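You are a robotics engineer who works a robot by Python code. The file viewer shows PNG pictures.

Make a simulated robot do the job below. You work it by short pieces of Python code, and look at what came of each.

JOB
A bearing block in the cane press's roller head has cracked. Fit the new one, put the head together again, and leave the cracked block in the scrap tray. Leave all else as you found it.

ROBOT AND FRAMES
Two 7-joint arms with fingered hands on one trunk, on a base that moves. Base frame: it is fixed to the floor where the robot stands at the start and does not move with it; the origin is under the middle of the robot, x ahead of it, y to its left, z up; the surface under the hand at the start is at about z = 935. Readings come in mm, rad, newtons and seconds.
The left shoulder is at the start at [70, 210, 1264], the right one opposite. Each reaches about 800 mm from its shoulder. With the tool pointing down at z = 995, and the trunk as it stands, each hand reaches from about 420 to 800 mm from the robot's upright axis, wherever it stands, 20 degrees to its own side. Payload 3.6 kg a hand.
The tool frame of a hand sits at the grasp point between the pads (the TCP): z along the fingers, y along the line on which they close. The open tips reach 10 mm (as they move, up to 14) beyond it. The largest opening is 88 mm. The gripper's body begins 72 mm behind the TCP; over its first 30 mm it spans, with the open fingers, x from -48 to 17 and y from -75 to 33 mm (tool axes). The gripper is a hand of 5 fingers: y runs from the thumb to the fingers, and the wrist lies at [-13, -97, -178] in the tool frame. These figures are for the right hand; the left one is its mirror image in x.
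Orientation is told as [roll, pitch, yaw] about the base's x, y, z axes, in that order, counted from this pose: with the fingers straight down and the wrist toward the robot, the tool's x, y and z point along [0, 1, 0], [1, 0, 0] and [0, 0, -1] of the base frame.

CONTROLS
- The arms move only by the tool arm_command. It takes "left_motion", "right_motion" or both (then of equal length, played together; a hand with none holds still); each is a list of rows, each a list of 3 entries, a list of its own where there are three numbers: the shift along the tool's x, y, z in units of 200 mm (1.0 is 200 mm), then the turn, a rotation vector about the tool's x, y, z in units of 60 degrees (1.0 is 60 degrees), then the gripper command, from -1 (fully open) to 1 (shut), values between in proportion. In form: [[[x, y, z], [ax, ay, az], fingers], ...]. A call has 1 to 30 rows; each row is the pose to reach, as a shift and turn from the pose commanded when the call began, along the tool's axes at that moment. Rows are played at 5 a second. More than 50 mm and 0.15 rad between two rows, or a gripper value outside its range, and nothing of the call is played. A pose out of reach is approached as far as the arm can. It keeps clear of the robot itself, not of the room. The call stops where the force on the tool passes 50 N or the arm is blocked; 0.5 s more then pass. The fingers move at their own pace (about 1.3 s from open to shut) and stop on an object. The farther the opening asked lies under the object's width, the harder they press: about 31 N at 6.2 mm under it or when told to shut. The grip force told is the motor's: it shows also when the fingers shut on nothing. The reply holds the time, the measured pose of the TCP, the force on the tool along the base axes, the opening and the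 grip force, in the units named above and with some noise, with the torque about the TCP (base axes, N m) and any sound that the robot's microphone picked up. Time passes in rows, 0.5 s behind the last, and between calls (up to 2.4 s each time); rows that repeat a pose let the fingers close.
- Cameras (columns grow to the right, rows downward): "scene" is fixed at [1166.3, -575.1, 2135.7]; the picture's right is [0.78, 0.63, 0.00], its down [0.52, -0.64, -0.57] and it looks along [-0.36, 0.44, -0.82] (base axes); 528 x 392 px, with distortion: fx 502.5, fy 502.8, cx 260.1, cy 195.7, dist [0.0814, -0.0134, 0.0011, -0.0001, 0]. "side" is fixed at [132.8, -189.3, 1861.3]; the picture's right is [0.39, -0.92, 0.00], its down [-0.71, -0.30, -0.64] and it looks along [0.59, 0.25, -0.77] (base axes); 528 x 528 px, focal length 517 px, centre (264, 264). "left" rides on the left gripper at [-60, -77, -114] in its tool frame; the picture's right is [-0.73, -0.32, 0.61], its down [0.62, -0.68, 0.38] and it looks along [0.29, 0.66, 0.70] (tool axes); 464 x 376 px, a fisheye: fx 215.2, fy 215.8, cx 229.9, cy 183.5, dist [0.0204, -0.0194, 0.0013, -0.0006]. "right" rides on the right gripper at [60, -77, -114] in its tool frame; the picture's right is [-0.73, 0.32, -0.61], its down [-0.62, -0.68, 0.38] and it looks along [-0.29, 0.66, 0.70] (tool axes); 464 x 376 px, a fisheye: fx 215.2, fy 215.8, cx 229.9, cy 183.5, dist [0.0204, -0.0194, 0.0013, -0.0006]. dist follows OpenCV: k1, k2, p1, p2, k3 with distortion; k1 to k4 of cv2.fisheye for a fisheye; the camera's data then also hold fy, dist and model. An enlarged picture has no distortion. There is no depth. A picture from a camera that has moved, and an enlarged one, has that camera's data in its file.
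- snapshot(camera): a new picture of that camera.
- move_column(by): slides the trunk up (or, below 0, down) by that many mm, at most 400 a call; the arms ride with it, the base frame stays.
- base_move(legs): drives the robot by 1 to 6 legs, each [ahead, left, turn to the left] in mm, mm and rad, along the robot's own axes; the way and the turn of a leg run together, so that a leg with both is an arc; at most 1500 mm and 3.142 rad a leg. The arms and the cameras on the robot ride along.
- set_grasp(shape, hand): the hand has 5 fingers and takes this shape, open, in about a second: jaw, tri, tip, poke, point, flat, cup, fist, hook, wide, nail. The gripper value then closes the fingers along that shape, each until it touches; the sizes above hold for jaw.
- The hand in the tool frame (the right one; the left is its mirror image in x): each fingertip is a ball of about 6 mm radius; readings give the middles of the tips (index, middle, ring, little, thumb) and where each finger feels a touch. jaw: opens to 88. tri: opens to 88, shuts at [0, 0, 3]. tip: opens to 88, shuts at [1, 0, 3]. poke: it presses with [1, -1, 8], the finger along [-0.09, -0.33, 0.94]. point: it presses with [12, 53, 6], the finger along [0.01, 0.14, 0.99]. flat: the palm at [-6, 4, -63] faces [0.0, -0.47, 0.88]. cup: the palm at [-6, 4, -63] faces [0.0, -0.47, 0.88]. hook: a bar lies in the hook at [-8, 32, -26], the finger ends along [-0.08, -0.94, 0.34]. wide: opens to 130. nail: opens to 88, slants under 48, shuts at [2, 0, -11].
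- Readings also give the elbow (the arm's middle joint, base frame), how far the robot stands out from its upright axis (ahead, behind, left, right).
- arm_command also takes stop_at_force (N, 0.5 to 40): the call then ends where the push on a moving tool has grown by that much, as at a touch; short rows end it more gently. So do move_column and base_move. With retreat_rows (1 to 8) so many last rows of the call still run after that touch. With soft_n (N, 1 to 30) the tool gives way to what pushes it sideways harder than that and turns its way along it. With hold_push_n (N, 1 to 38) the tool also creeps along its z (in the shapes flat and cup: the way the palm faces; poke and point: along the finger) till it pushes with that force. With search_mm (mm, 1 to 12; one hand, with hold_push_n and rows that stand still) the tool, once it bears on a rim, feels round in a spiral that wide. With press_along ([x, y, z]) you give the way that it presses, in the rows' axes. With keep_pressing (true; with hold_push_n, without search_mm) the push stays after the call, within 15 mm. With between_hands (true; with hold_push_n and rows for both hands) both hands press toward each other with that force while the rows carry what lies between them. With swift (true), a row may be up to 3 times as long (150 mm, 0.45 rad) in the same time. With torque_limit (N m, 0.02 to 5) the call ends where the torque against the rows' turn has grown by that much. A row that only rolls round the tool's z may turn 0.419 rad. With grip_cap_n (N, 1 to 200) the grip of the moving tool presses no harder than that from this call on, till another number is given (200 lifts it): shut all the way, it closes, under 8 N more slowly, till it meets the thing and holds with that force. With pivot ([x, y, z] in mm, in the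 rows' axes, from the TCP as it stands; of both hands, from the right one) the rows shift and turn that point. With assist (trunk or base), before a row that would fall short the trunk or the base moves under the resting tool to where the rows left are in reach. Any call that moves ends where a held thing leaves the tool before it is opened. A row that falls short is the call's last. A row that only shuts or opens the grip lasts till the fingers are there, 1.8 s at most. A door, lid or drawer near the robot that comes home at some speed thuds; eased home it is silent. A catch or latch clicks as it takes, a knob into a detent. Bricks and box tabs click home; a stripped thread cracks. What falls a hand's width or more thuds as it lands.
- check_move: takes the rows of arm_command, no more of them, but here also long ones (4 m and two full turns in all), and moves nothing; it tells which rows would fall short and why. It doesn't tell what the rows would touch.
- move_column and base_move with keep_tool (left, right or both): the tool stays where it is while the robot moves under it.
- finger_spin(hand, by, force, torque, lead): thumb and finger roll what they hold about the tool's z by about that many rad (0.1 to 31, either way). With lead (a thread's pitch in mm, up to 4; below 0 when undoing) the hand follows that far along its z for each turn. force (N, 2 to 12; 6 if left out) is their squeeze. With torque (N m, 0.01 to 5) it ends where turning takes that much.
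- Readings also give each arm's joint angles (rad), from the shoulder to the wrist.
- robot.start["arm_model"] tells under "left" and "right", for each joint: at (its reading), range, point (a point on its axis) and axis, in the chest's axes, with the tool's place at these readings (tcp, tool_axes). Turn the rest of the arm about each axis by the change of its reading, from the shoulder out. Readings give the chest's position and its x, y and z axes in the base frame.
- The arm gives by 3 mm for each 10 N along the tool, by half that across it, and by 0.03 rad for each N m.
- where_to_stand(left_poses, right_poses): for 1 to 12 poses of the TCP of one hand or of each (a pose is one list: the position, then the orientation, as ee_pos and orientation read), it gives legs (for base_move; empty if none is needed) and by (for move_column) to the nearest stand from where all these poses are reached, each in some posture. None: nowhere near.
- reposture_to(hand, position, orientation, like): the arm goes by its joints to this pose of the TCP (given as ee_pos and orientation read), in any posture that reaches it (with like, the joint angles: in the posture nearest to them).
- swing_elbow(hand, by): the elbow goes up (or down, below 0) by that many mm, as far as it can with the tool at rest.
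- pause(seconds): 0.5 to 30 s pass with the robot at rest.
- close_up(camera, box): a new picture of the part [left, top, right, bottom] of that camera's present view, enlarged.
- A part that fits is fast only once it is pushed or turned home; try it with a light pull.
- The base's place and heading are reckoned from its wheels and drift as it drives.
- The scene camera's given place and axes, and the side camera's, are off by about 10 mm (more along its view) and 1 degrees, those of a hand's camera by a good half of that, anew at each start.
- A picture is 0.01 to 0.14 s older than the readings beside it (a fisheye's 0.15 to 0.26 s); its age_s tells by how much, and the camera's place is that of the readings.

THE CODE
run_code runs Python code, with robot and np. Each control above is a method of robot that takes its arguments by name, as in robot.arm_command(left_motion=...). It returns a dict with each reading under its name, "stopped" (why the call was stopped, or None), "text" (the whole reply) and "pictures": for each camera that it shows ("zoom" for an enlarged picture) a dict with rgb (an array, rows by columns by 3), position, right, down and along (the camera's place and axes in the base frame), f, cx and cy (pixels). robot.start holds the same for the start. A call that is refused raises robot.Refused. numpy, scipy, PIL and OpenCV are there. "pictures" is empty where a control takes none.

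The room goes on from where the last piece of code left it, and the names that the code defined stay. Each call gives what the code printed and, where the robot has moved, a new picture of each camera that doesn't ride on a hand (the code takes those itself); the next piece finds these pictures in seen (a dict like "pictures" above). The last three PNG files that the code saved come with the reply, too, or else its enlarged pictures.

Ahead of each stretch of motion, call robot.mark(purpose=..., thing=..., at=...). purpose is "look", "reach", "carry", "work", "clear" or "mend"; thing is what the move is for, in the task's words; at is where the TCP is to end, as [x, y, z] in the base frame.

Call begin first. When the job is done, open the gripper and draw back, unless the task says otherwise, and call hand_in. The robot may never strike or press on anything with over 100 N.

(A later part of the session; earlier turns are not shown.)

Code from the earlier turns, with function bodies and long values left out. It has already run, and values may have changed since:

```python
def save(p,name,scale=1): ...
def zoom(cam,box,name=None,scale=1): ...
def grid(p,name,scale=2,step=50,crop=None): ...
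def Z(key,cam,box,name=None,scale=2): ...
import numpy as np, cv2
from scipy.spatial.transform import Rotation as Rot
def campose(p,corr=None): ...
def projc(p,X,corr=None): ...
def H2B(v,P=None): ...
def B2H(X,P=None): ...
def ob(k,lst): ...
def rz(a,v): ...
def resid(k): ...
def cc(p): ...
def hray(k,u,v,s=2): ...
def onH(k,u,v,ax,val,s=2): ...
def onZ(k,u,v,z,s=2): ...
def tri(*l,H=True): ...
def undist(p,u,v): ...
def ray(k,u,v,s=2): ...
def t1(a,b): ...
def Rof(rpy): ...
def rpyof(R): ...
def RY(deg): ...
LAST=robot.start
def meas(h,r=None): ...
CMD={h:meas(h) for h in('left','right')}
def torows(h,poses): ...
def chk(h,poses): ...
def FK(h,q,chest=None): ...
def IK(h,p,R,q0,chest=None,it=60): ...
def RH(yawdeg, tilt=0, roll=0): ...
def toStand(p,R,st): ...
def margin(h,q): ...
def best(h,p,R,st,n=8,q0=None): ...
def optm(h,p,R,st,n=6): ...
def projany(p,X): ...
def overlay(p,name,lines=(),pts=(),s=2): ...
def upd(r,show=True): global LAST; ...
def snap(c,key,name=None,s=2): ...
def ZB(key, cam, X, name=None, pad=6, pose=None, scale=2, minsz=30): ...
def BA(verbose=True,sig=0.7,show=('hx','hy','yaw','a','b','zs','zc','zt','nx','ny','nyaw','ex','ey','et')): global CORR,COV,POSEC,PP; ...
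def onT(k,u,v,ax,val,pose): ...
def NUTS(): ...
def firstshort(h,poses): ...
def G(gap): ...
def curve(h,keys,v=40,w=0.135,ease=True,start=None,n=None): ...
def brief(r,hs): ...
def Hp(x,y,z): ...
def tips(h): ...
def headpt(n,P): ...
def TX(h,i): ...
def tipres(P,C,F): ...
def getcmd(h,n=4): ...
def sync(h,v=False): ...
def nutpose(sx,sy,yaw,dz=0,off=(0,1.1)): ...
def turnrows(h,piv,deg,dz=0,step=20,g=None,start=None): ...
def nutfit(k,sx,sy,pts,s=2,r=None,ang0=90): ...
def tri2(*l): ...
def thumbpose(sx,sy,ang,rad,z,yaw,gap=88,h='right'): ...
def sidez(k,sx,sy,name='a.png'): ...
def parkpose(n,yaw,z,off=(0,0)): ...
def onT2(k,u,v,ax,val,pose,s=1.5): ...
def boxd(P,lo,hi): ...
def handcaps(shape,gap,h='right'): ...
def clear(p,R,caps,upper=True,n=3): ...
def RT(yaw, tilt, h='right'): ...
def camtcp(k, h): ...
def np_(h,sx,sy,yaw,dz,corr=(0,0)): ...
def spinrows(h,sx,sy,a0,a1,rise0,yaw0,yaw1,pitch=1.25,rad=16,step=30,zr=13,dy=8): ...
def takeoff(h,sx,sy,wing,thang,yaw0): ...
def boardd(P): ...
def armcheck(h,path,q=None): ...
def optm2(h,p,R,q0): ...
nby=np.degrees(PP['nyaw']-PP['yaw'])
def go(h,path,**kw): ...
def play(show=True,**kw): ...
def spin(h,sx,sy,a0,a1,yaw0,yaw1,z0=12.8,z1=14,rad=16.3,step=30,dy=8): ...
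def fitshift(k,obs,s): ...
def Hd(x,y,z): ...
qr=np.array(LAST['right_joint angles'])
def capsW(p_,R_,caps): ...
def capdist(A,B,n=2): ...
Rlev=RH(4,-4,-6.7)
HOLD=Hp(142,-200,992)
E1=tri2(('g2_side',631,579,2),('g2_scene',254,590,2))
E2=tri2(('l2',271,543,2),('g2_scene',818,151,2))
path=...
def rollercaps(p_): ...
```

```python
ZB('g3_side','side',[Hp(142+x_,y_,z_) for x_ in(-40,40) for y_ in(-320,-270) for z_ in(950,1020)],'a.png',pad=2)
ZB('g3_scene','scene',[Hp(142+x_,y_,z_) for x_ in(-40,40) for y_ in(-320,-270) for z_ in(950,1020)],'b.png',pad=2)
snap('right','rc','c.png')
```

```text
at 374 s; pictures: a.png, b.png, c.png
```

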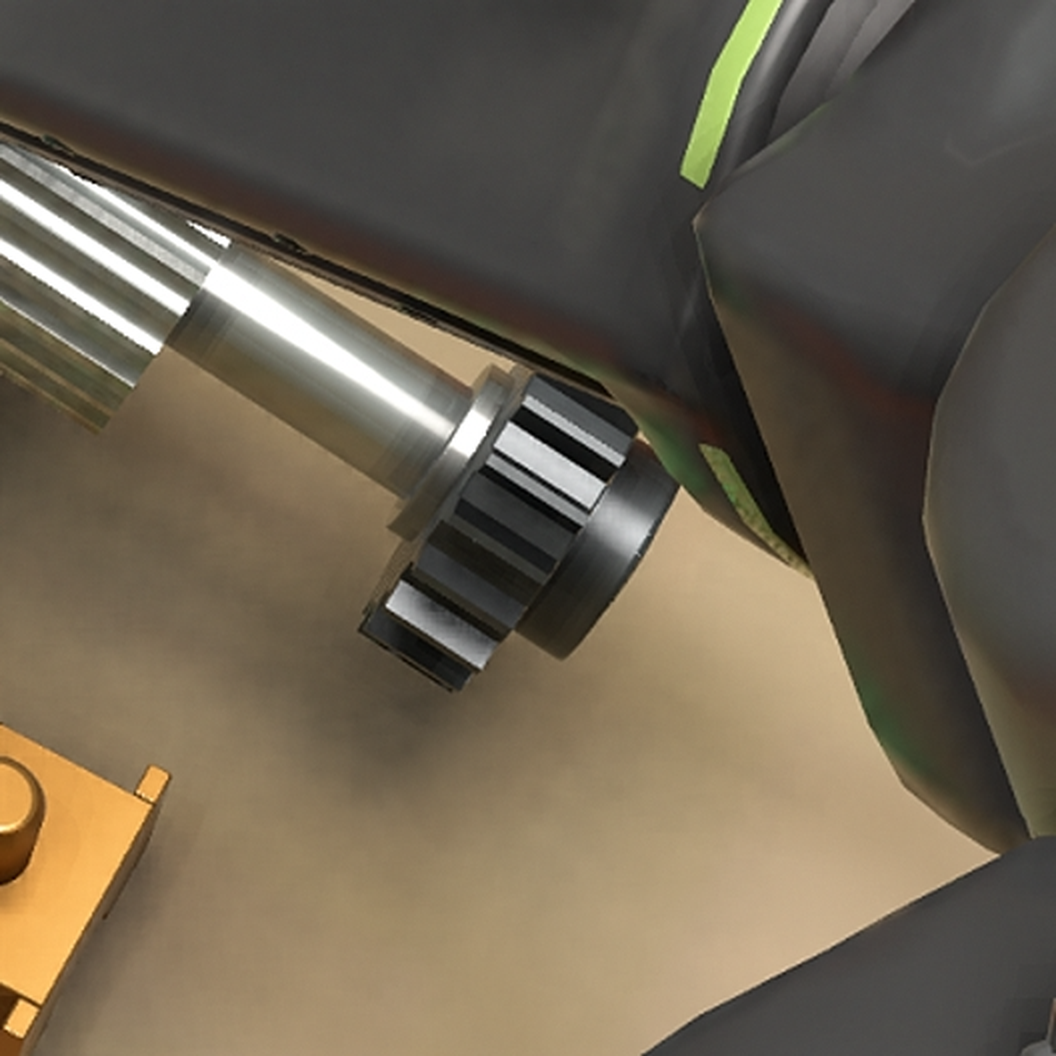

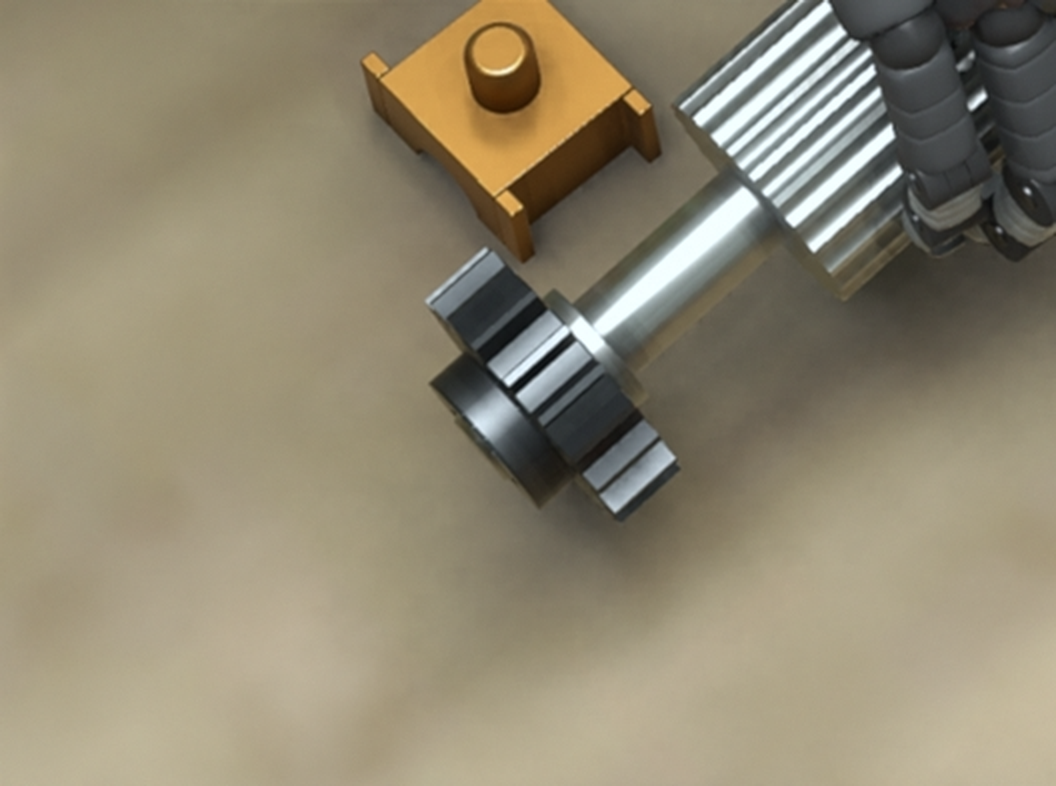

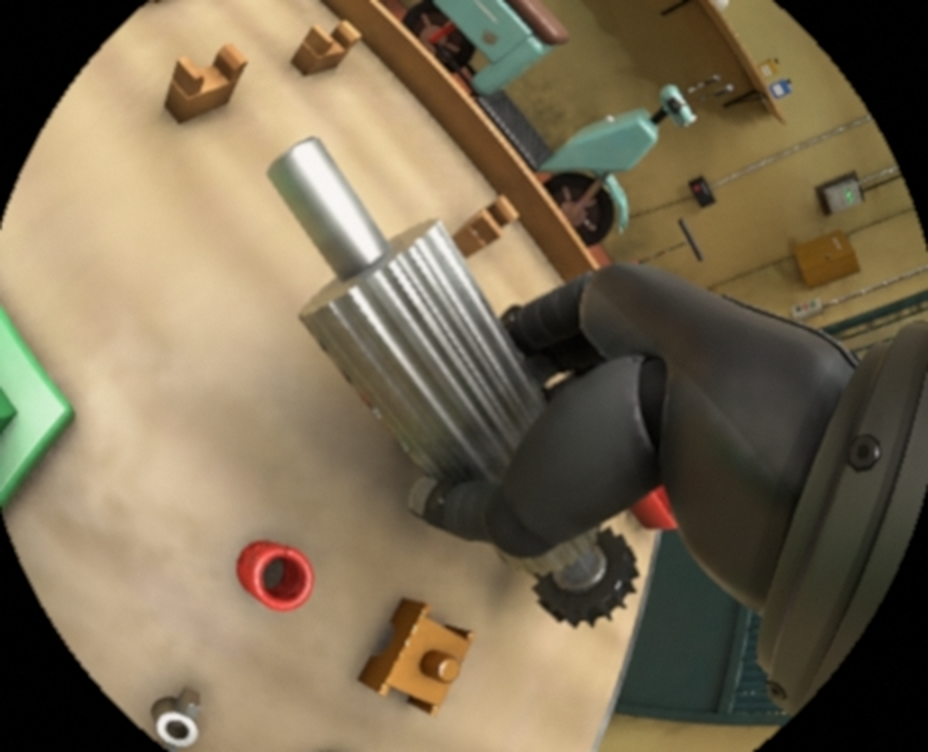

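```python
E1=tri2(('g3_side',622,572,2),('g3_scene',482,448,2)); E2=tri2(('rc',293,160,2),('g2_scene',779,173,2)); print(E1,E2)
d_=E2[0]-E1[0]; print(np.linalg.norm(d_),np.degrees(np.arctan2(d_[2],d_[1])),np.degrees(np.arctan2(d_[0],d_[1])))
```

```text
(array([ 143.25, -307.66,  983.61]), [0.11, 0.11]) (array([ 147.45, -101.42, 1019.26]), [1.28, 1.28])
209.34482172259496 9.806973647317532 1.16589183834774
at 374 s; pictures: none, as the robot has not moved
```

```python
def rollerpose(pm,Rm,e1,e2):
    # roller's middle (between the bearings) and axis in tool coordinates, from its two shaft ends (head coordinates)
    A1,A2=Hp(*e1),Hp(*e2); u_=(A2-A1)/np.linalg.norm(A2-A1)
    return Rm.T@(A1+u_*119.2-pm), Rm.T@u_
def handfor(cT,uT,Rm,centreH,dirH=(0,1,0)):
    u_=Rm@uT; t_=Hd(*dirH) if callable(Hd) else None
    t_=np.array(t_,float); t_/=np.linalg.norm(t_)
    ax_=np.cross(u_,t_); s_=np.linalg.norm(ax_)
    Rn=Rot.from_rotvec(ax_/max(s_,1e-9)*np.arcsin(s_)).as_matrix()@Rm
    return Hp(*centreH)-Rn@cT,Rn
sync('right',True); pm,Rm=CMD['right']
cT,uT=rollerpose(pm,Rm,E1[0],E2[0]-[1.0,0,0]); print(cT,uT)
pA,RA=handfor(cT,uT,Rm,(170,-140,1010),(0,1,-0.0)); pB,RB=handfor(cT,uT,Rm,(197,-93,1006),(0,1,-0.02)); pC,RC=handfor(cT,uT,Rm,(199.4,-89.2,989),(0,1,-0.02))
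print(B2H(pC), optm2('right',pC,RC,np.array(LAST['right_joint angles'])), clear(pC,RC,handcaps('jaw',26,'right'),upper=False))
path=curve('right',[(pA,RA,1.0,18),(pB,RB,1.0,18),(pC,RC,1.0,9)]); print(len(path),firstshort('right',path))
for p_,R_,g_ in path: print(B2H(p_+R_@cT).round(0),B2H(p_+R_@(cT-104*uT)).round(0))
```

```text
sync right cmd-est [ 142.6 -199.7  992.2] mine [ 142. -200.  992.] meas [ 143.1 -201.2  992.2]
[  7.91   2.15 -12.94] [ 0.96  0.06 -0.29]
[ 197.08 -100.79  979.26] (0.0, 0.17, 2, array([ 1.18, -0.23, -1.63,  0.5 ,  0.7 , -1.06,  0.87]), array([-103., -236., 1257.])) [('index-table', 23.3), ('mid-table', 27.4), ('thumb-table', 28.6)]
10 (None, 'ok')
[ 149. -183. 1005.] [ 147. -286.  991.]
[ 156. -168. 1008.] [ 155. -272. 1001.]
[ 163. -153. 1010.] [ 163. -257. 1007.]
[ 171. -139. 1010.] [ 171. -243. 1010.]
[ 180. -122. 1009.] [ 180. -226. 1011.]
[ 189. -106. 1008.] [ 189. -210. 1010.]
[ 196.  -94. 1007.] [ 196. -198. 1009.]
[ 198.  -91. 1003.] [ 198. -195. 1005.]
[199. -89. 994.] [ 199. -193.  996.]
[199. -89. 989.] [ 199. -193.  991.]
at 374 s; pictures: scene, side
```

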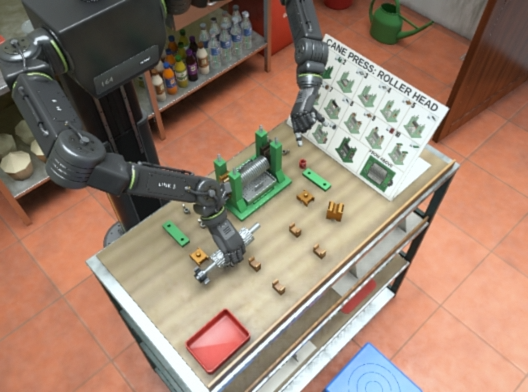

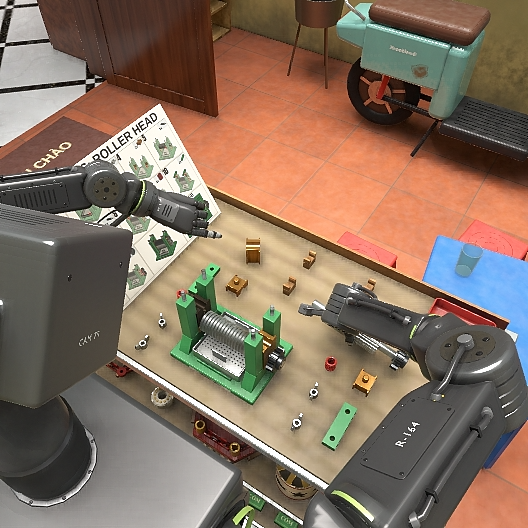

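```python
robot.mark(purpose='carry',thing='upper roller',at=list(map(float,pC-[0,0,20])))
r=play(right=path,grip_cap_n=200); tips('right')
ZB('g3_side','side',[Hp(199+x_,y_,z_) for x_ in(-40,40) for y_ in(-215,-150) for z_ in(950,1020)],'a.png',pad=2)
ZB('g3_scene','scene',[Hp(199+x_,y_,z_) for x_ in(-40,40) for y_ in(-215,10) for z_ in(943,1020)],'b.png',pad=2)
ZB('rc','right',[Hp(199+x_,y_,z_) for x_ in(-35,35) for y_ in(-45,12) for z_ in(943,1010)],'c.png',pad=2)
```

```text
t377.4 right H=[ 196.9 -100.6  979.3] cmdH=[ 197.1 -100.8  979.3] rpyH=[-17.5   5.3   3.6] F_H=[ -0.3   0.4 -17. ] T_H=[ 0.07  0.02 -0.03] gap=23.8 gf=31.0 stopped=None
   > right_touch: [[7.6, 18.2, -3.1], [-10.0, 17.1, 1.6], [-22.5, 19.4, -1.0], [-34.9, 18.3, -8.9], [2.3, -19.9, -5.2]]
   > right joints allow a turn about the tool's z of: [0.175, -0.698]
right [[8.2, 17.3, 2.3], [-8.6, 20.1, 4.3], [-23.4, 22.7, -0.4], [-36.2, 22.1, -10.3], [3.1, -19.4, 1.8]] q [1.335, -0.232, -2.121, 0.586, 1.155, -0.969, 1.002]
at 377 s; pictures: scene, side, a.png, b.png, c.png
```

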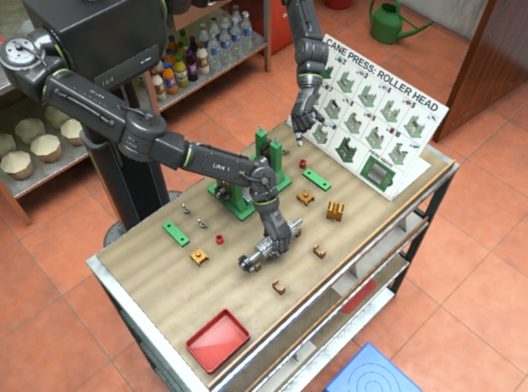

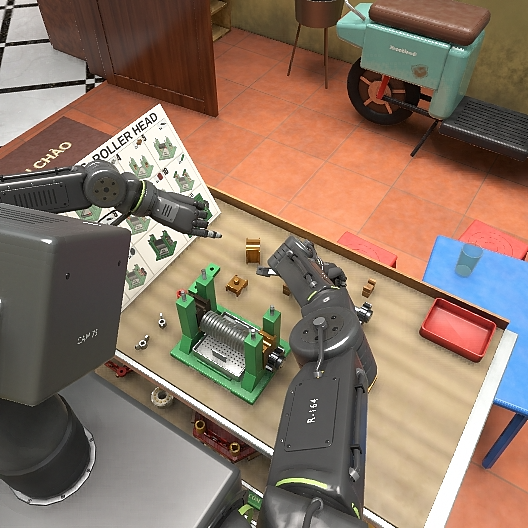

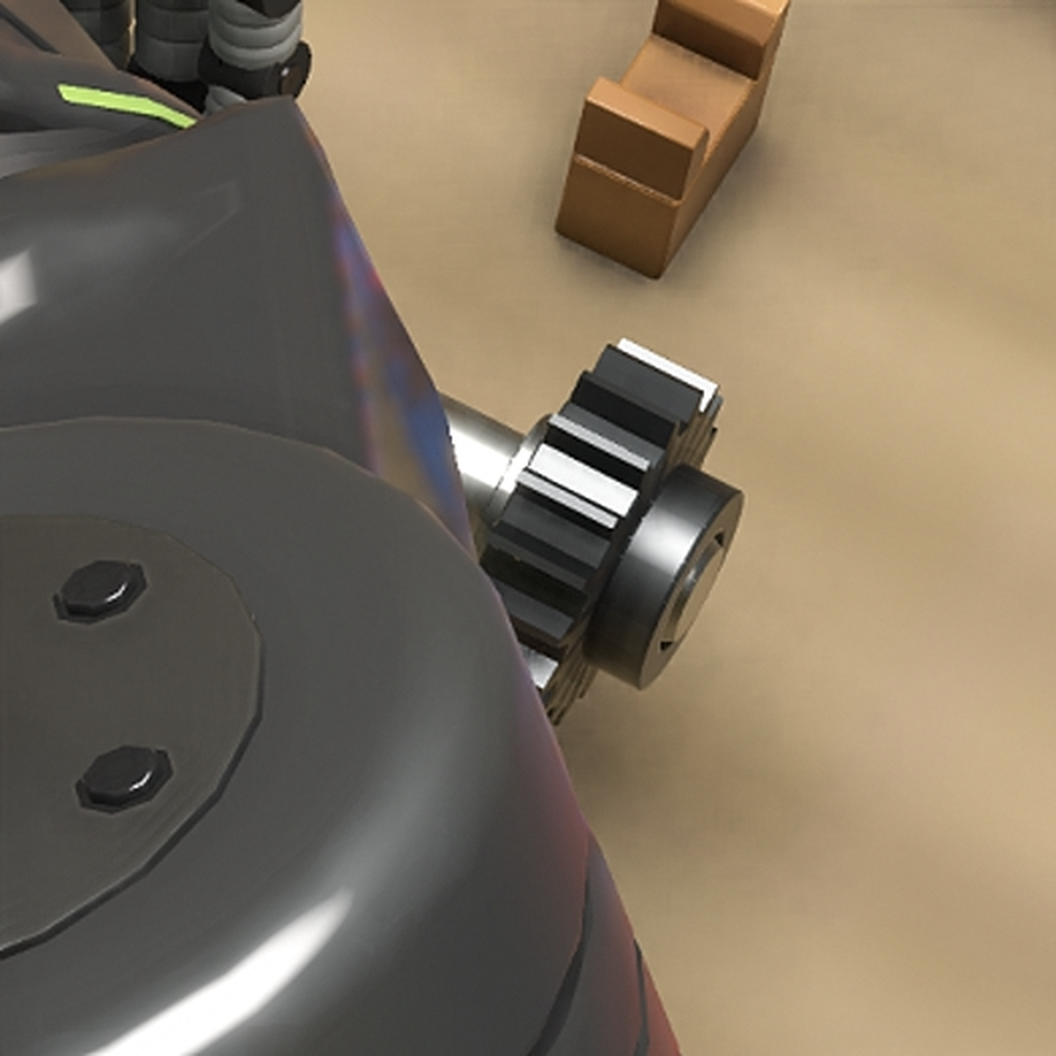

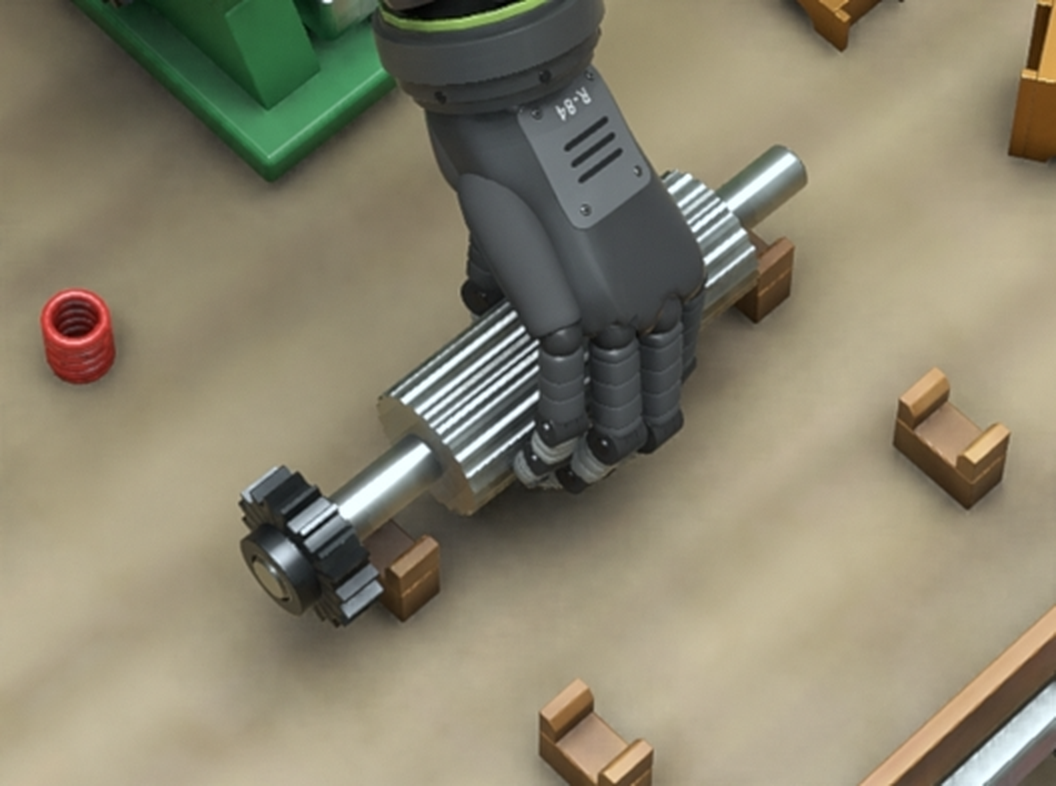

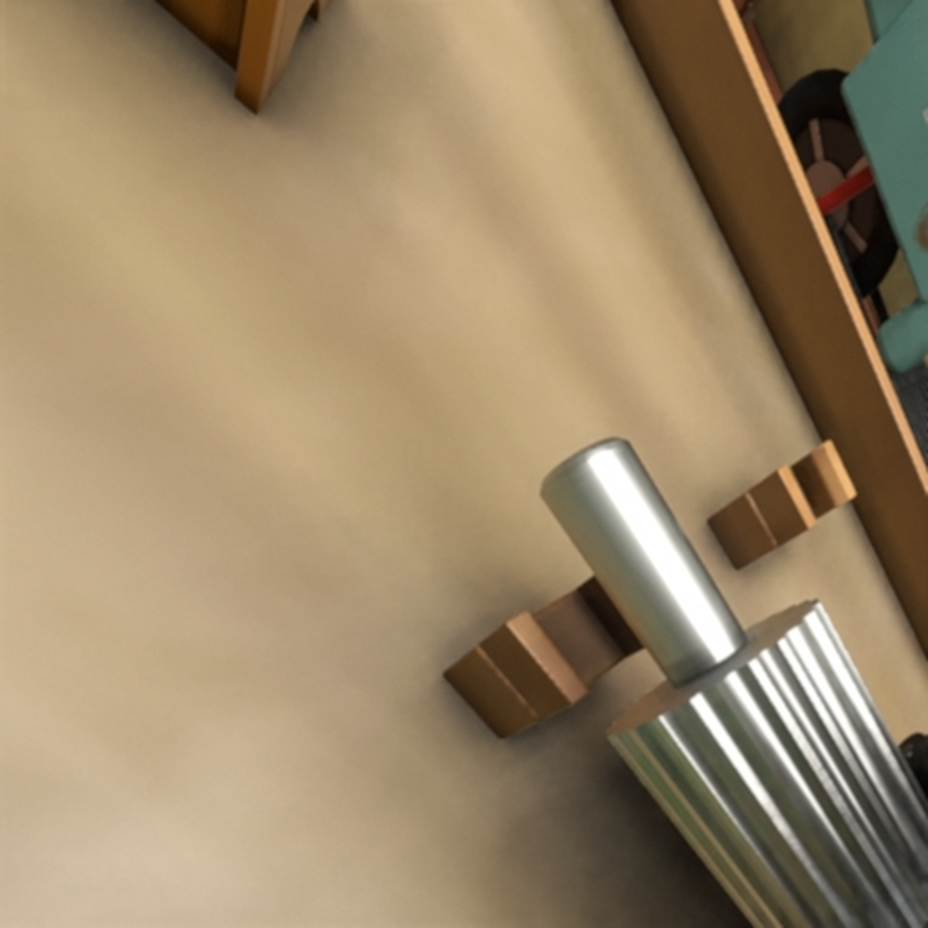

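```python
E1=tri2(('g3_side',699,590,2),('g3_scene',268,578,2)); E2=tri2(('rc',587,470,2),('g3_scene',792,163,2)); print(E1,E2)
print('left ear, right cam',onH('rc',527,612,'z',973).round(1),onH('rc',588,690,'z',973).round(1),onH('rc',444,675,'z',943).round(1),onH('rc',503,738,'z',943).round(1))
print('rest floor', tri2(('g3_side',684,203,2),('rs_scene',431,634,2)), tri2(('g3_side',657,278,2),('rs_scene',431,649,2)))
print('far ear R',onH('g3_scene',404,620,'z',943).round(1),onH('g3_scene',440,587,'z',943).round(1),'far ear L',onH('g3_scene',757,322,'z',943).round(1),onH('g3_scene',790,290,'z',943).round(1))
```

```text
(array([ 197.17, -206.61,  991.83]), [0.08, 0.08]) (array([201.2 ,   3.04, 990.65]), [1.86, 1.86])
left ear, right cam [187.7 -10.  973. ] [187.6 -25.1 973. ] [183.6 -10.1 943. ] [183.9 -25.3 943. ]
rest floor (array([ 276.48, -173.11,  958.42]), [0.63, 0.63]) (array([ 274.88, -172.01,  943.08]), [0.1, 0.1])
far ear R [ 215.1 -171.2  943. ] [ 214.5 -155.9  943. ] far ear L [215.2 -21.2 943. ] [214.1  -5.4 943. ]
at 377 s; pictures: none, as the robot has not moved
```

```python
sync('right',True); pm,Rm=CMD['right']
cT,uT=rollerpose(pm,Rm,E1[0],np.array([200.8,3.2,990.5]))
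pD,RD=handfor(cT,uT,Rm,(199.5,-89.5,968),(0,1,-0.018)); print(B2H(pD))
path=[(pD+[0,0,dz],RD,1.0) for dz in (17,11,6,3,1,-0.5,-2,-3.5)]
r=go('right',path,grip_cap_n=200,stop_at_force=12); tips('right')
ZB('g3_scene','scene',[Hp(199+x_,y_,z_) for x_ in(-40,40) for y_ in(-215,10) for z_ in(943,1020)],'b.png',pad=2)
ZB('rc','right',[Hp(199+x_,y_,z_) for x_ in(-35,35) for y_ in(-100,12) for z_ in(943,1000)],'c.png',pad=2)
```

```text
sync right cmd-est [ 196.8 -100.5  979.4] mine [ 197.1 -100.8  979.3] meas [ 196.9 -100.6  979.3]
[ 197.26 -102.76  956.44]
t379.6 right H=[198.1 -99.1 956.2] cmdH=[ 197.3 -102.8  952.9] rpyH=[-18.    4.8   4.7] F_H=[-1.3  2.2 -5.3] T_H=[ 0.08 -0.12  0.16] gap=24.2 gf=31.2 stopped=None
   > right_touch: [[5.2, 17.9, 2.6], [-9.0, 16.8, 2.4], [-23.4, 18.0, -0.7], [-34.8, 18.0, -8.9], [-0.1, -19.8, -5.3]]
   > right joints allow a turn about the tool's z of: [0.0, -0.524]
right [[3.5, 17.1, 1.7], [-8.8, 19.2, 4.0], [-23.4, 22.7, -0.4], [-34.9, 21.9, -10.0], [1.5, -20.6, 1.9]] q [1.222, -0.323, -2.108, 0.34, 1.152, -0.894, 0.876]
at 380 s; pictures: scene, side, b.png, c.png
```

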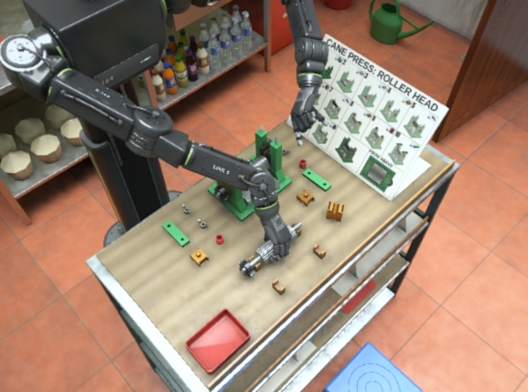

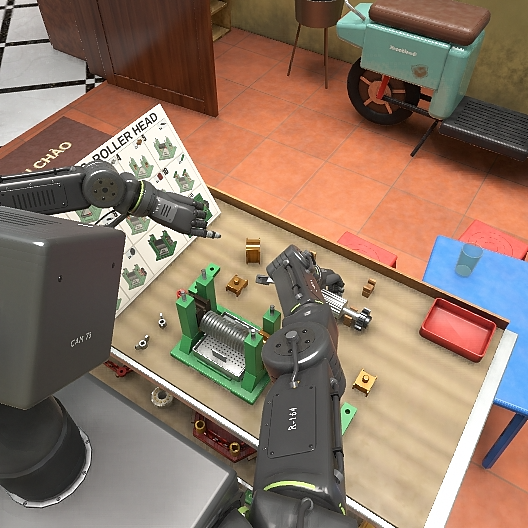

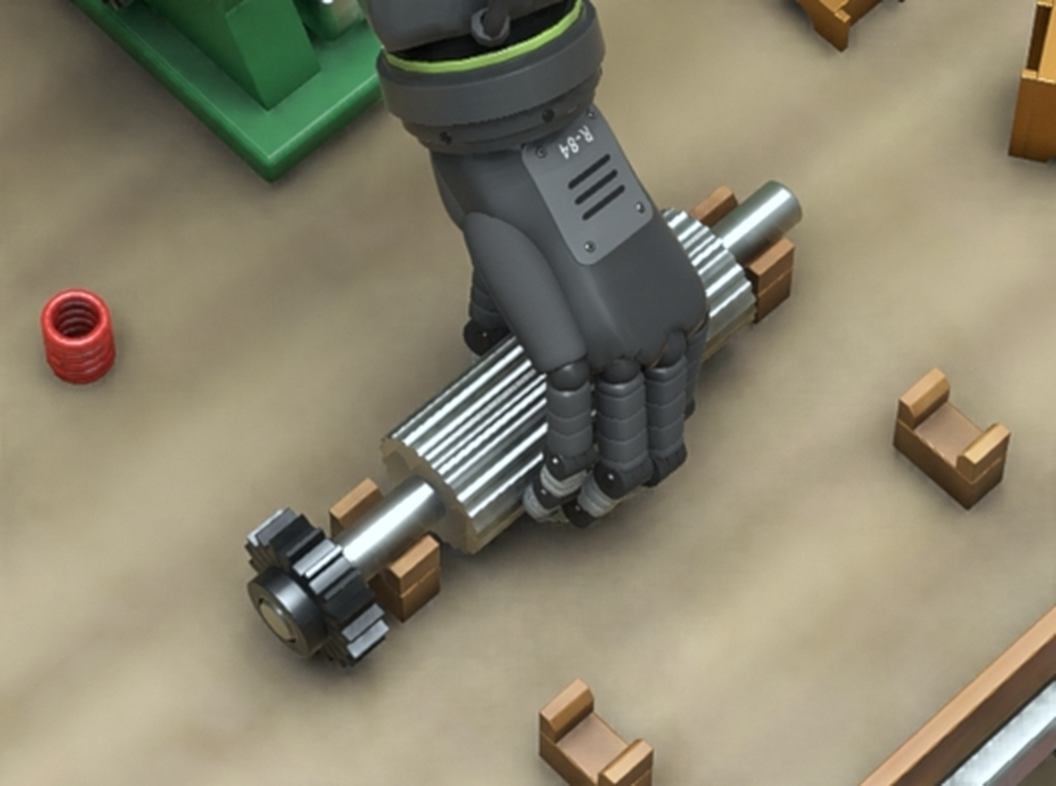

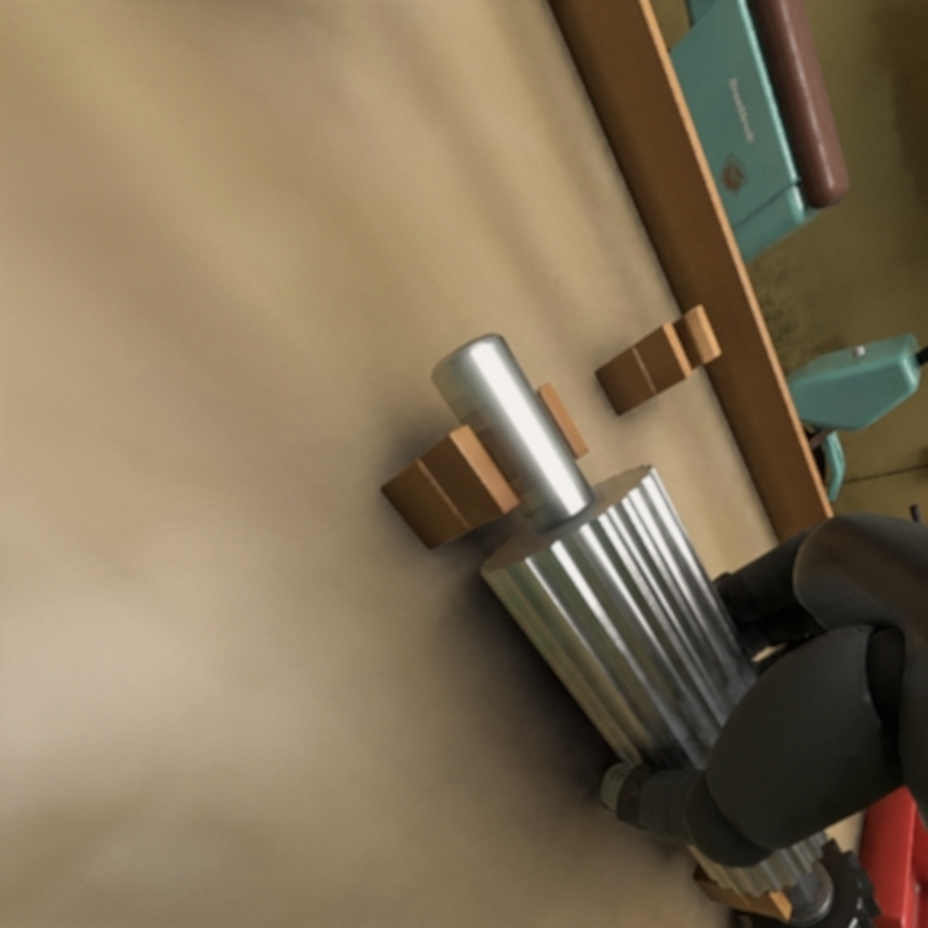

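```python
print(onH('g3_scene',276,620,'y',-207).round(1),onH('g3_scene',789,198,'y',3.5).round(1))
qr=np.array(LAST['right_joint angles']); q_=np.array([1.59,0.98,-1.8,2.18,1.0,-0.88,0.79])
for tl in (0,30,50,70,80,85,90):
    o=optm2('right',Hp(-8,75,1049),RT(90,tl,'right'),q_); q_=o[3]; print(tl,o,optm2('right',Hp(-8,75,1160),RT(90,tl,'right'),q_)[:3])
print(B2H(np.array([830,-318,943])))
for yw in (0,20,40,60,90):
    print(yw,[optm2('right',Hp(292,-368,975),RT(yw,tl,'right'),qr)[:3] for tl in (-5,5)])
tb=[np.array([830+x_,-318+y_,z_]) for x_ in(-75,75) for y_ in(-85,85) for z_ in(943,975)]
ZB('tr_sc','scene',tb,'a.png',pad=2); ZB('tr_si','side',tb,'b.png',pad=2)
```

```text
[ 199.5 -207.   969.2] [202.7   3.5 974. ]
0 (0.0, 0.39, 2, array([ 1.26, -0.02, -1.63,  1.32,  1.45, -0.81, -0.29]), array([ -83., -297., 1273.])) (0.0, 0.41, 2)
30 (0.0, 0.43, 2, array([ 1.2 ,  0.03, -1.7 ,  1.64,  0.56, -0.88,  0.16]), array([ -90., -311., 1252.])) (0.0, 0.42, 2)
50 (0.0, 0.4, 6, array([ 1.04,  0.03, -1.72,  1.71,  0.04, -1.02,  0.19]), array([-111., -311., 1209.])) (0.0, 0.36, 2)
70 (0.0, 0.44, 2, array([ 0.6 ,  0.04, -1.48,  1.67, -0.54, -0.93, -0.14]), array([-199., -313., 1116.])) (0.0, 0.32, 6)
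80 (0.0, 0.43, 2, array([ 0.5 ,  0.03, -1.46,  1.61, -0.83, -0.84, -0.1 ]), array([-224., -311., 1100.])) (0.0, 0.37, 2)
85 (0.0, 0.43, 2, array([ 0.49,  0.03, -1.47,  1.57, -0.97, -0.82, -0.03]), array([-228., -310., 1098.])) (0.0, 0.39, 2)
90 (0.0, 0.42, 2, array([ 0.47,  0.02, -1.48,  1.52, -1.13, -0.81,  0.04]), array([-232., -309., 1096.])) (0.0, 0.41, 2)
[ 297.56 -368.31  943.  ]
0 [(3.9, 0.16, 4), (2.9, 0.16, 4)]
20 [(8.8, 0.16, 4), (5.0, 0.16, 4)]
40 [(15.2, 0.16, 4), (9.9, 0.16, 4)]
60 [(22.2, 0.16, 4), (16.1, 0.16, 4)]
90 [(32.5, 0.16, 4), (26.2, 0.16, 4)]
at 380 s; pictures: a.png, b.png
```

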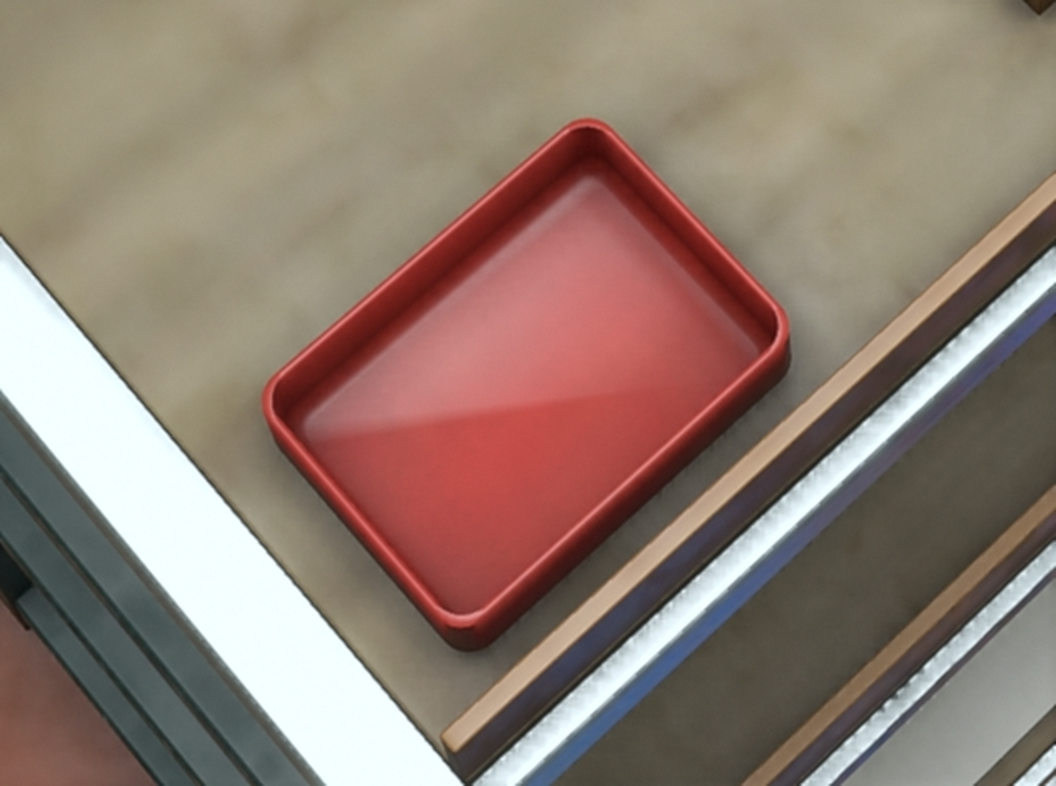

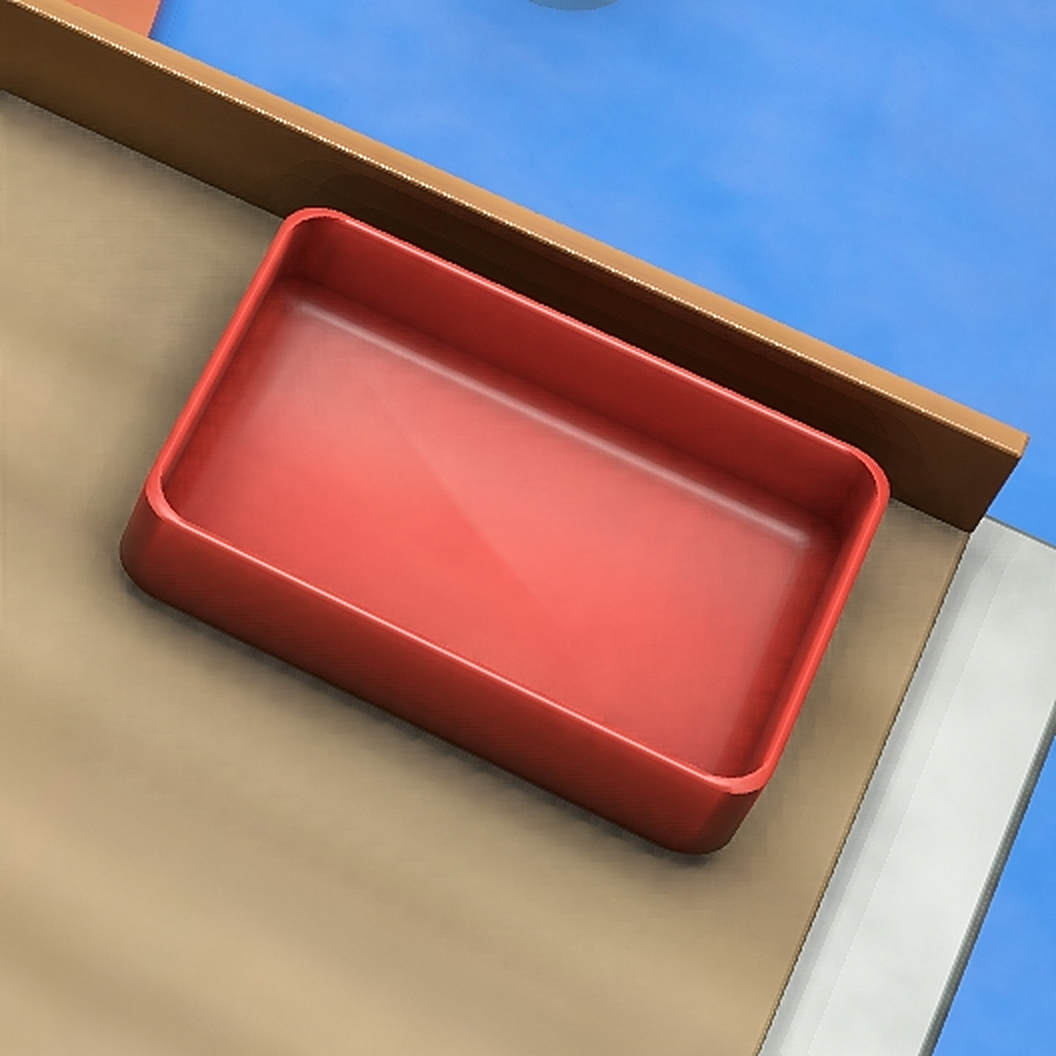

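```python
sync('right',True); pm,Rm=CMD['right']
robot.mark(purpose='clear',thing='upper roller',at=list(map(float,Hp(190,-98,1040))))
pu=Hp(197.5,-101,958.5)
r=play(right=[(pm+(pu-pm)*.6,Rm,G(66)),(pu,Rm,G(66)),(pu,Rm,G(66))],grip_cap_n=200); tips('right')
ZB('g3_scene','scene',[Hp(199+x_,y_,z_) for x_ in(-40,40) for y_ in(-215,10) for z_ in(943,1020)],'b.png',pad=2)
sync('right'); pm,Rm=CMD['right']
Rx=RT(90,85,'right')
keys=[(Hp(196,-99,1015),Rm,G(70),25),(Hp(150,-50,1130),RT(30,22,'right'),G(66)),(Hp(60,35,1200),RT(68,50,'right'),G(60)),(Hp(-15,73,1180),RT(88,76,'right'),G(54)),(Hp(-14,75,1140),Rx,G(52),25)]
path=curve('right',keys); print(len(path),chk('right',path)[:200],armcheck('right',path))
LW=capsW(*CMD['left'],handcaps('tip',87,'left'))
for p_,R_,g_ in path: 
    cp=handcaps('jaw',(1-g_)*44,'right'); print(B2H(p_).round(0),clear(p_,R_,cp,upper=False,n=2),capdist(capsW(p_,R_,cp),LW,1))
```

```text
sync right cmd-est [ 197.6 -102.9  953. ] mine [ 197.3 -102.8  952.9] meas [198.1 -99.1 956.2]
t380.9 right H=[196.8 -99.3 959.7] cmdH=[ 197.5 -101.   958.5] rpyH=[-18.    5.    4.4] F_H=[0.1 0.1 0.2] T_H=[-0.01 -0.    0.02] gap=65.3 gf=0.1 stopped=None
   > right joints allow a turn about the tool's z of: [0.0, -0.524]
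right [[4.3, 40.7, 2.6], [-8.4, 39.2, 3.2], [-22.8, 41.0, 0.2], [-34.5, 39.7, -12.6], [0.0, -40.2, 1.8]] q [1.227, -0.321, -2.103, 0.349, 1.152, -0.906, 0.878]
23 every row is in reach
right fingertips at the last pose, as now bent (base frame): [[600.0, 209.0, 1136.0], [601.0, 207.0, 1149.0], [600.0, 209.0, 1163.0], [589.0, 209.0, 1176.0], [587.0, 129.0, 1140. board 318 cam 274 head -0 margin 0.05 err 0.089
[ 197. -101.  968.] [('index-table', 9.7), ('mid-table', 13.9)] [(91, 'cam', 'index')]
[ 197. -101.  987.] [('index-table', 28.8), ('mid-table', 33.0)] [(80, 'cam', 'index')]
[ 196.  -99. 1008.] [('index-table', 49.8), ('mid-table', 54.0)] [(70, 'cam', 'index')]
[ 194.  -96. 1032.] [('wrist-stud', 65.2), ('wrist-post', 68.4)] [(64, 'cam', 'index')]
[ 184.  -86. 1062.] [('wrist-stud', 66.9), ('wrist-post', 71.9)] [(64, 'cam', 'index2')]
[ 171.  -72. 1093.] [('wrist-stud', 69.1), ('cam-stud', 73.0)] [(73, 'cam', 'index2')]
[ 158.  -58. 1119.] [('thumb-post', 74.5), ('wrist-stud', 77.1)] [(82, 'cam', 'index2')]
[ 146.  -46. 1136.] [('thumb-post', 70.2), ('thumb-stud', 73.0)] [(89, 'cam', 'index2')]
[ 134.  -34. 1149.] [('thumb-stud', 68.5), ('thumb-post', 69.5)] [(86, 'index2', 'index')]
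[ 123.  -22. 1163.] [('thumb-stud', 68.1), ('thumb-post', 72.8)] [(73, 'index2', 'index')]
[ 111.  -10. 1174.] [('thumb-stud', 71.3), ('thumb-post', 79.0)] [(60, 'index2', 'index')]
[ 100.    2. 1184.] [('thumb-stud', 76.9), ('thumb2-stud', 86.1)] [(50, 'index2', 'index2')]
[  88.   13. 1192.] [('thumb-stud', 83.6), ('index2-stud', 91.0)] [(40, 'index2', 'index2')]
[  75.   24. 1198.] [('index-stud', 82.5), ('index2-stud', 82.5)] [(31, 'index', 'index2')]
[  63.   33. 1200.] [('index-stud', 73.4), ('index2-stud', 74.6)] [(24, 'index', 'index2')]
[  48.   42. 1199.] [('index-stud', 64.4), ('index2-stud', 67.2)] [(20, 'index', 'index2')]
[  30.   51. 1197.] [('index-stud', 57.8), ('index2-stud', 63.0)] [(21, 'index', 'index2')]
[  11.   60. 1194.] [('index-stud', 57.0), ('index2-stud', 64.4)] [(26, 'mid', 'index2')]
[  -4.   67. 1189.] [('index-stud', 60.3), ('index2-stud', 60.9)] [(34, 'mid', 'palm')]
[ -14.   72. 1183.] [('index-stud', 53.9), ('index2-stud', 54.5)] [(42, 'mid', 'palm')]
[ -15.   74. 1174.] [('index-stud', 46.4), ('index2-stud', 46.4)] [(44, 'ring', 'palm')]
[ -15.   75. 1152.] [('index2-stud', 31.1), ('index-stud', 31.8)] [(49, 'ring', 'palm')]
[ -14.   75. 1140.] [('thumb2-stud', 25.2), ('index2-stud', 25.7)] [(55, 'ring', 'index2')]
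at 381 s; pictures: scene, side, b.png
```

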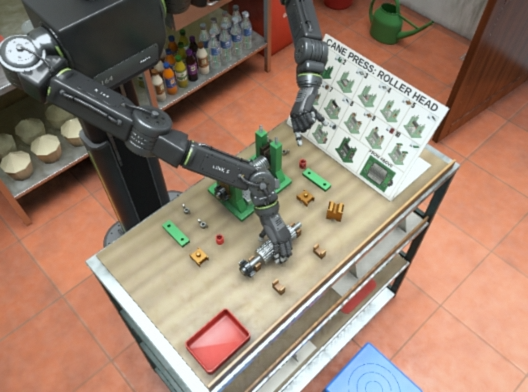

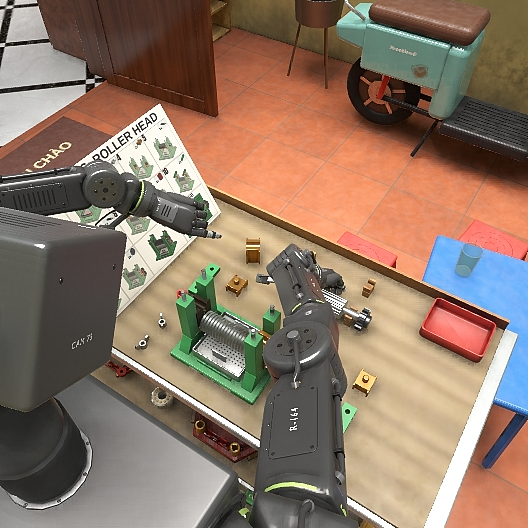

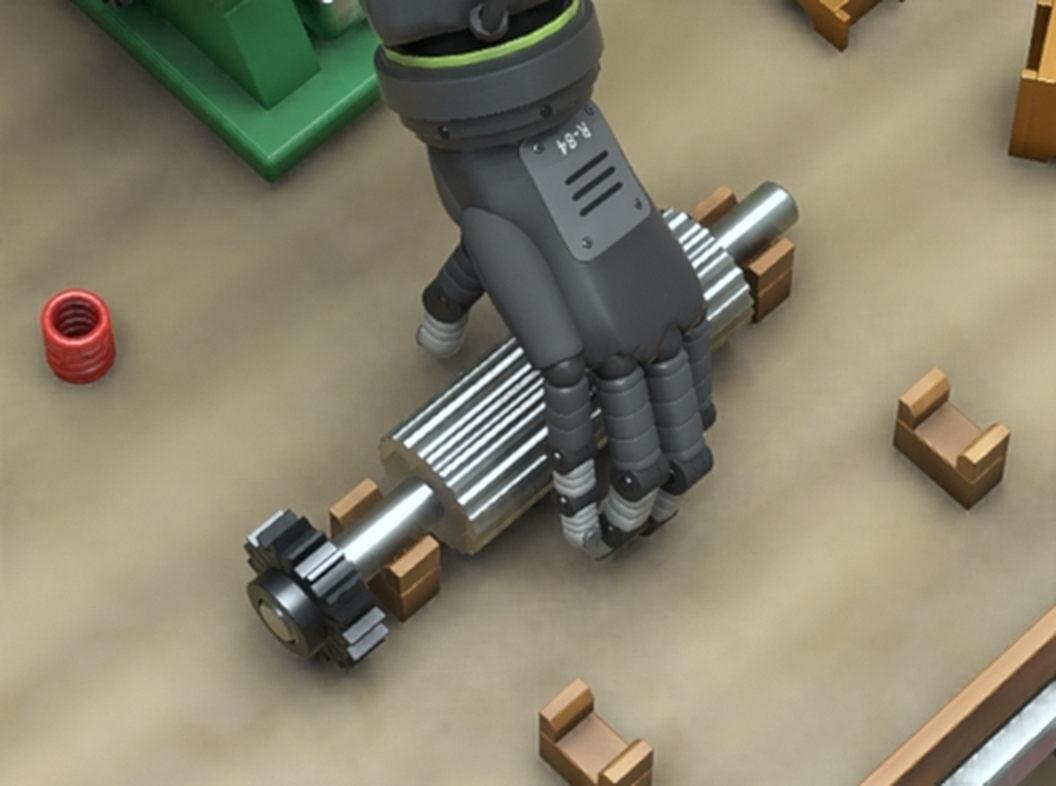

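```python
cp=handcaps('jaw',30,'left')
for tl in (0,8,12,15,18,22,27):
    row=[]
    for x_ in (-4,0,4,8,12):
        z_=1090
        while z_>1040 and clear(Hp(x_,75,z_-1),RT(-90,tl,'left'),cp,upper=False,n=1)[0][1]>1.0: z_-=1
        row.append((x_,z_,clear(Hp(x_,75,z_-1),RT(-90,tl,'left'),cp,upper=False,n=1)[0][0]))
    print(tl,row)
q_=np.array(LAST['right_joint angles'])
for p_,R_,g_ in path[:8]:
    q_,e_=IK('right',p_,R_,q_,it=60); pts=FK('right',q_)[2]; fa=B2H(pts[3]+np.linspace(0,1,25)[:,None]*(pts[5]-pts[3]))
    print(round(e_,3),min(boxd(fa,np.array([sx*30-4,-79,1100]),np.array([sx*30+4,-71,1128])).min() for sx in(-1,1)).round(0),end=' | ')
nbx=[Hp(236+x_,105+y_,z_) for x_ in(-32,32) for y_ in(-32,32) for z_ in(943,992)]
ZB('nb_sc','scene',nbx,'a.png',pad=2); snap('side','side_n'); ZB('nb_si','side',nbx,'b.png',pad=2); ZB('nb_l','left',nbx,'c.png',pad=2)
```

```text
0 [(-4, 1071, 'little-stud'), (0, 1065, 'palm-stud'), (4, 1065, 'palm-stud'), (8, 1065, 'palm-stud'), (12, 1065, 'palm-stud')]
8 [(-4, 1068, 'little-stud'), (0, 1069, 'little-stud'), (4, 1066, 'little-stud'), (8, 1062, 'palm-stud'), (12, 1062, 'palm-stud')]
12 [(-4, 1069, 'palm-stud'), (0, 1067, 'palm-stud'), (4, 1067, 'little-stud'), (8, 1065, 'little-stud'), (12, 1060, 'palm-stud')]
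15 [(-4, 1070, 'palm-stud'), (0, 1070, 'palm-stud'), (4, 1068, 'palm-stud'), (8, 1065, 'little-stud'), (12, 1063, 'little-stud')]
18 [(-4, 1071, 'palm-stud'), (0, 1072, 'palm-stud'), (4, 1071, 'palm-stud'), (8, 1069, 'palm-stud'), (12, 1066, 'palm-stud')]
22 [(-4, 1071, 'palm-stud'), (0, 1073, 'palm-stud'), (4, 1074, 'palm-stud'), (8, 1074, 'palm-stud'), (12, 1072, 'palm-stud')]
27 [(-4, 1071, 'palm-stud'), (0, 1073, 'palm-stud'), (4, 1075, 'palm-stud'), (8, 1077, 'palm-stud'), (12, 1077, 'palm-stud')]
0.0 59.0 | 0.0 75.0 | 0.0 92.0 | 0.0 110.0 | 0.001 127.0 | 0.0 146.0 | 0.0 164.0 | 0.0 177.0 |
at 381 s; pictures: a.png, b.png, c.png
```

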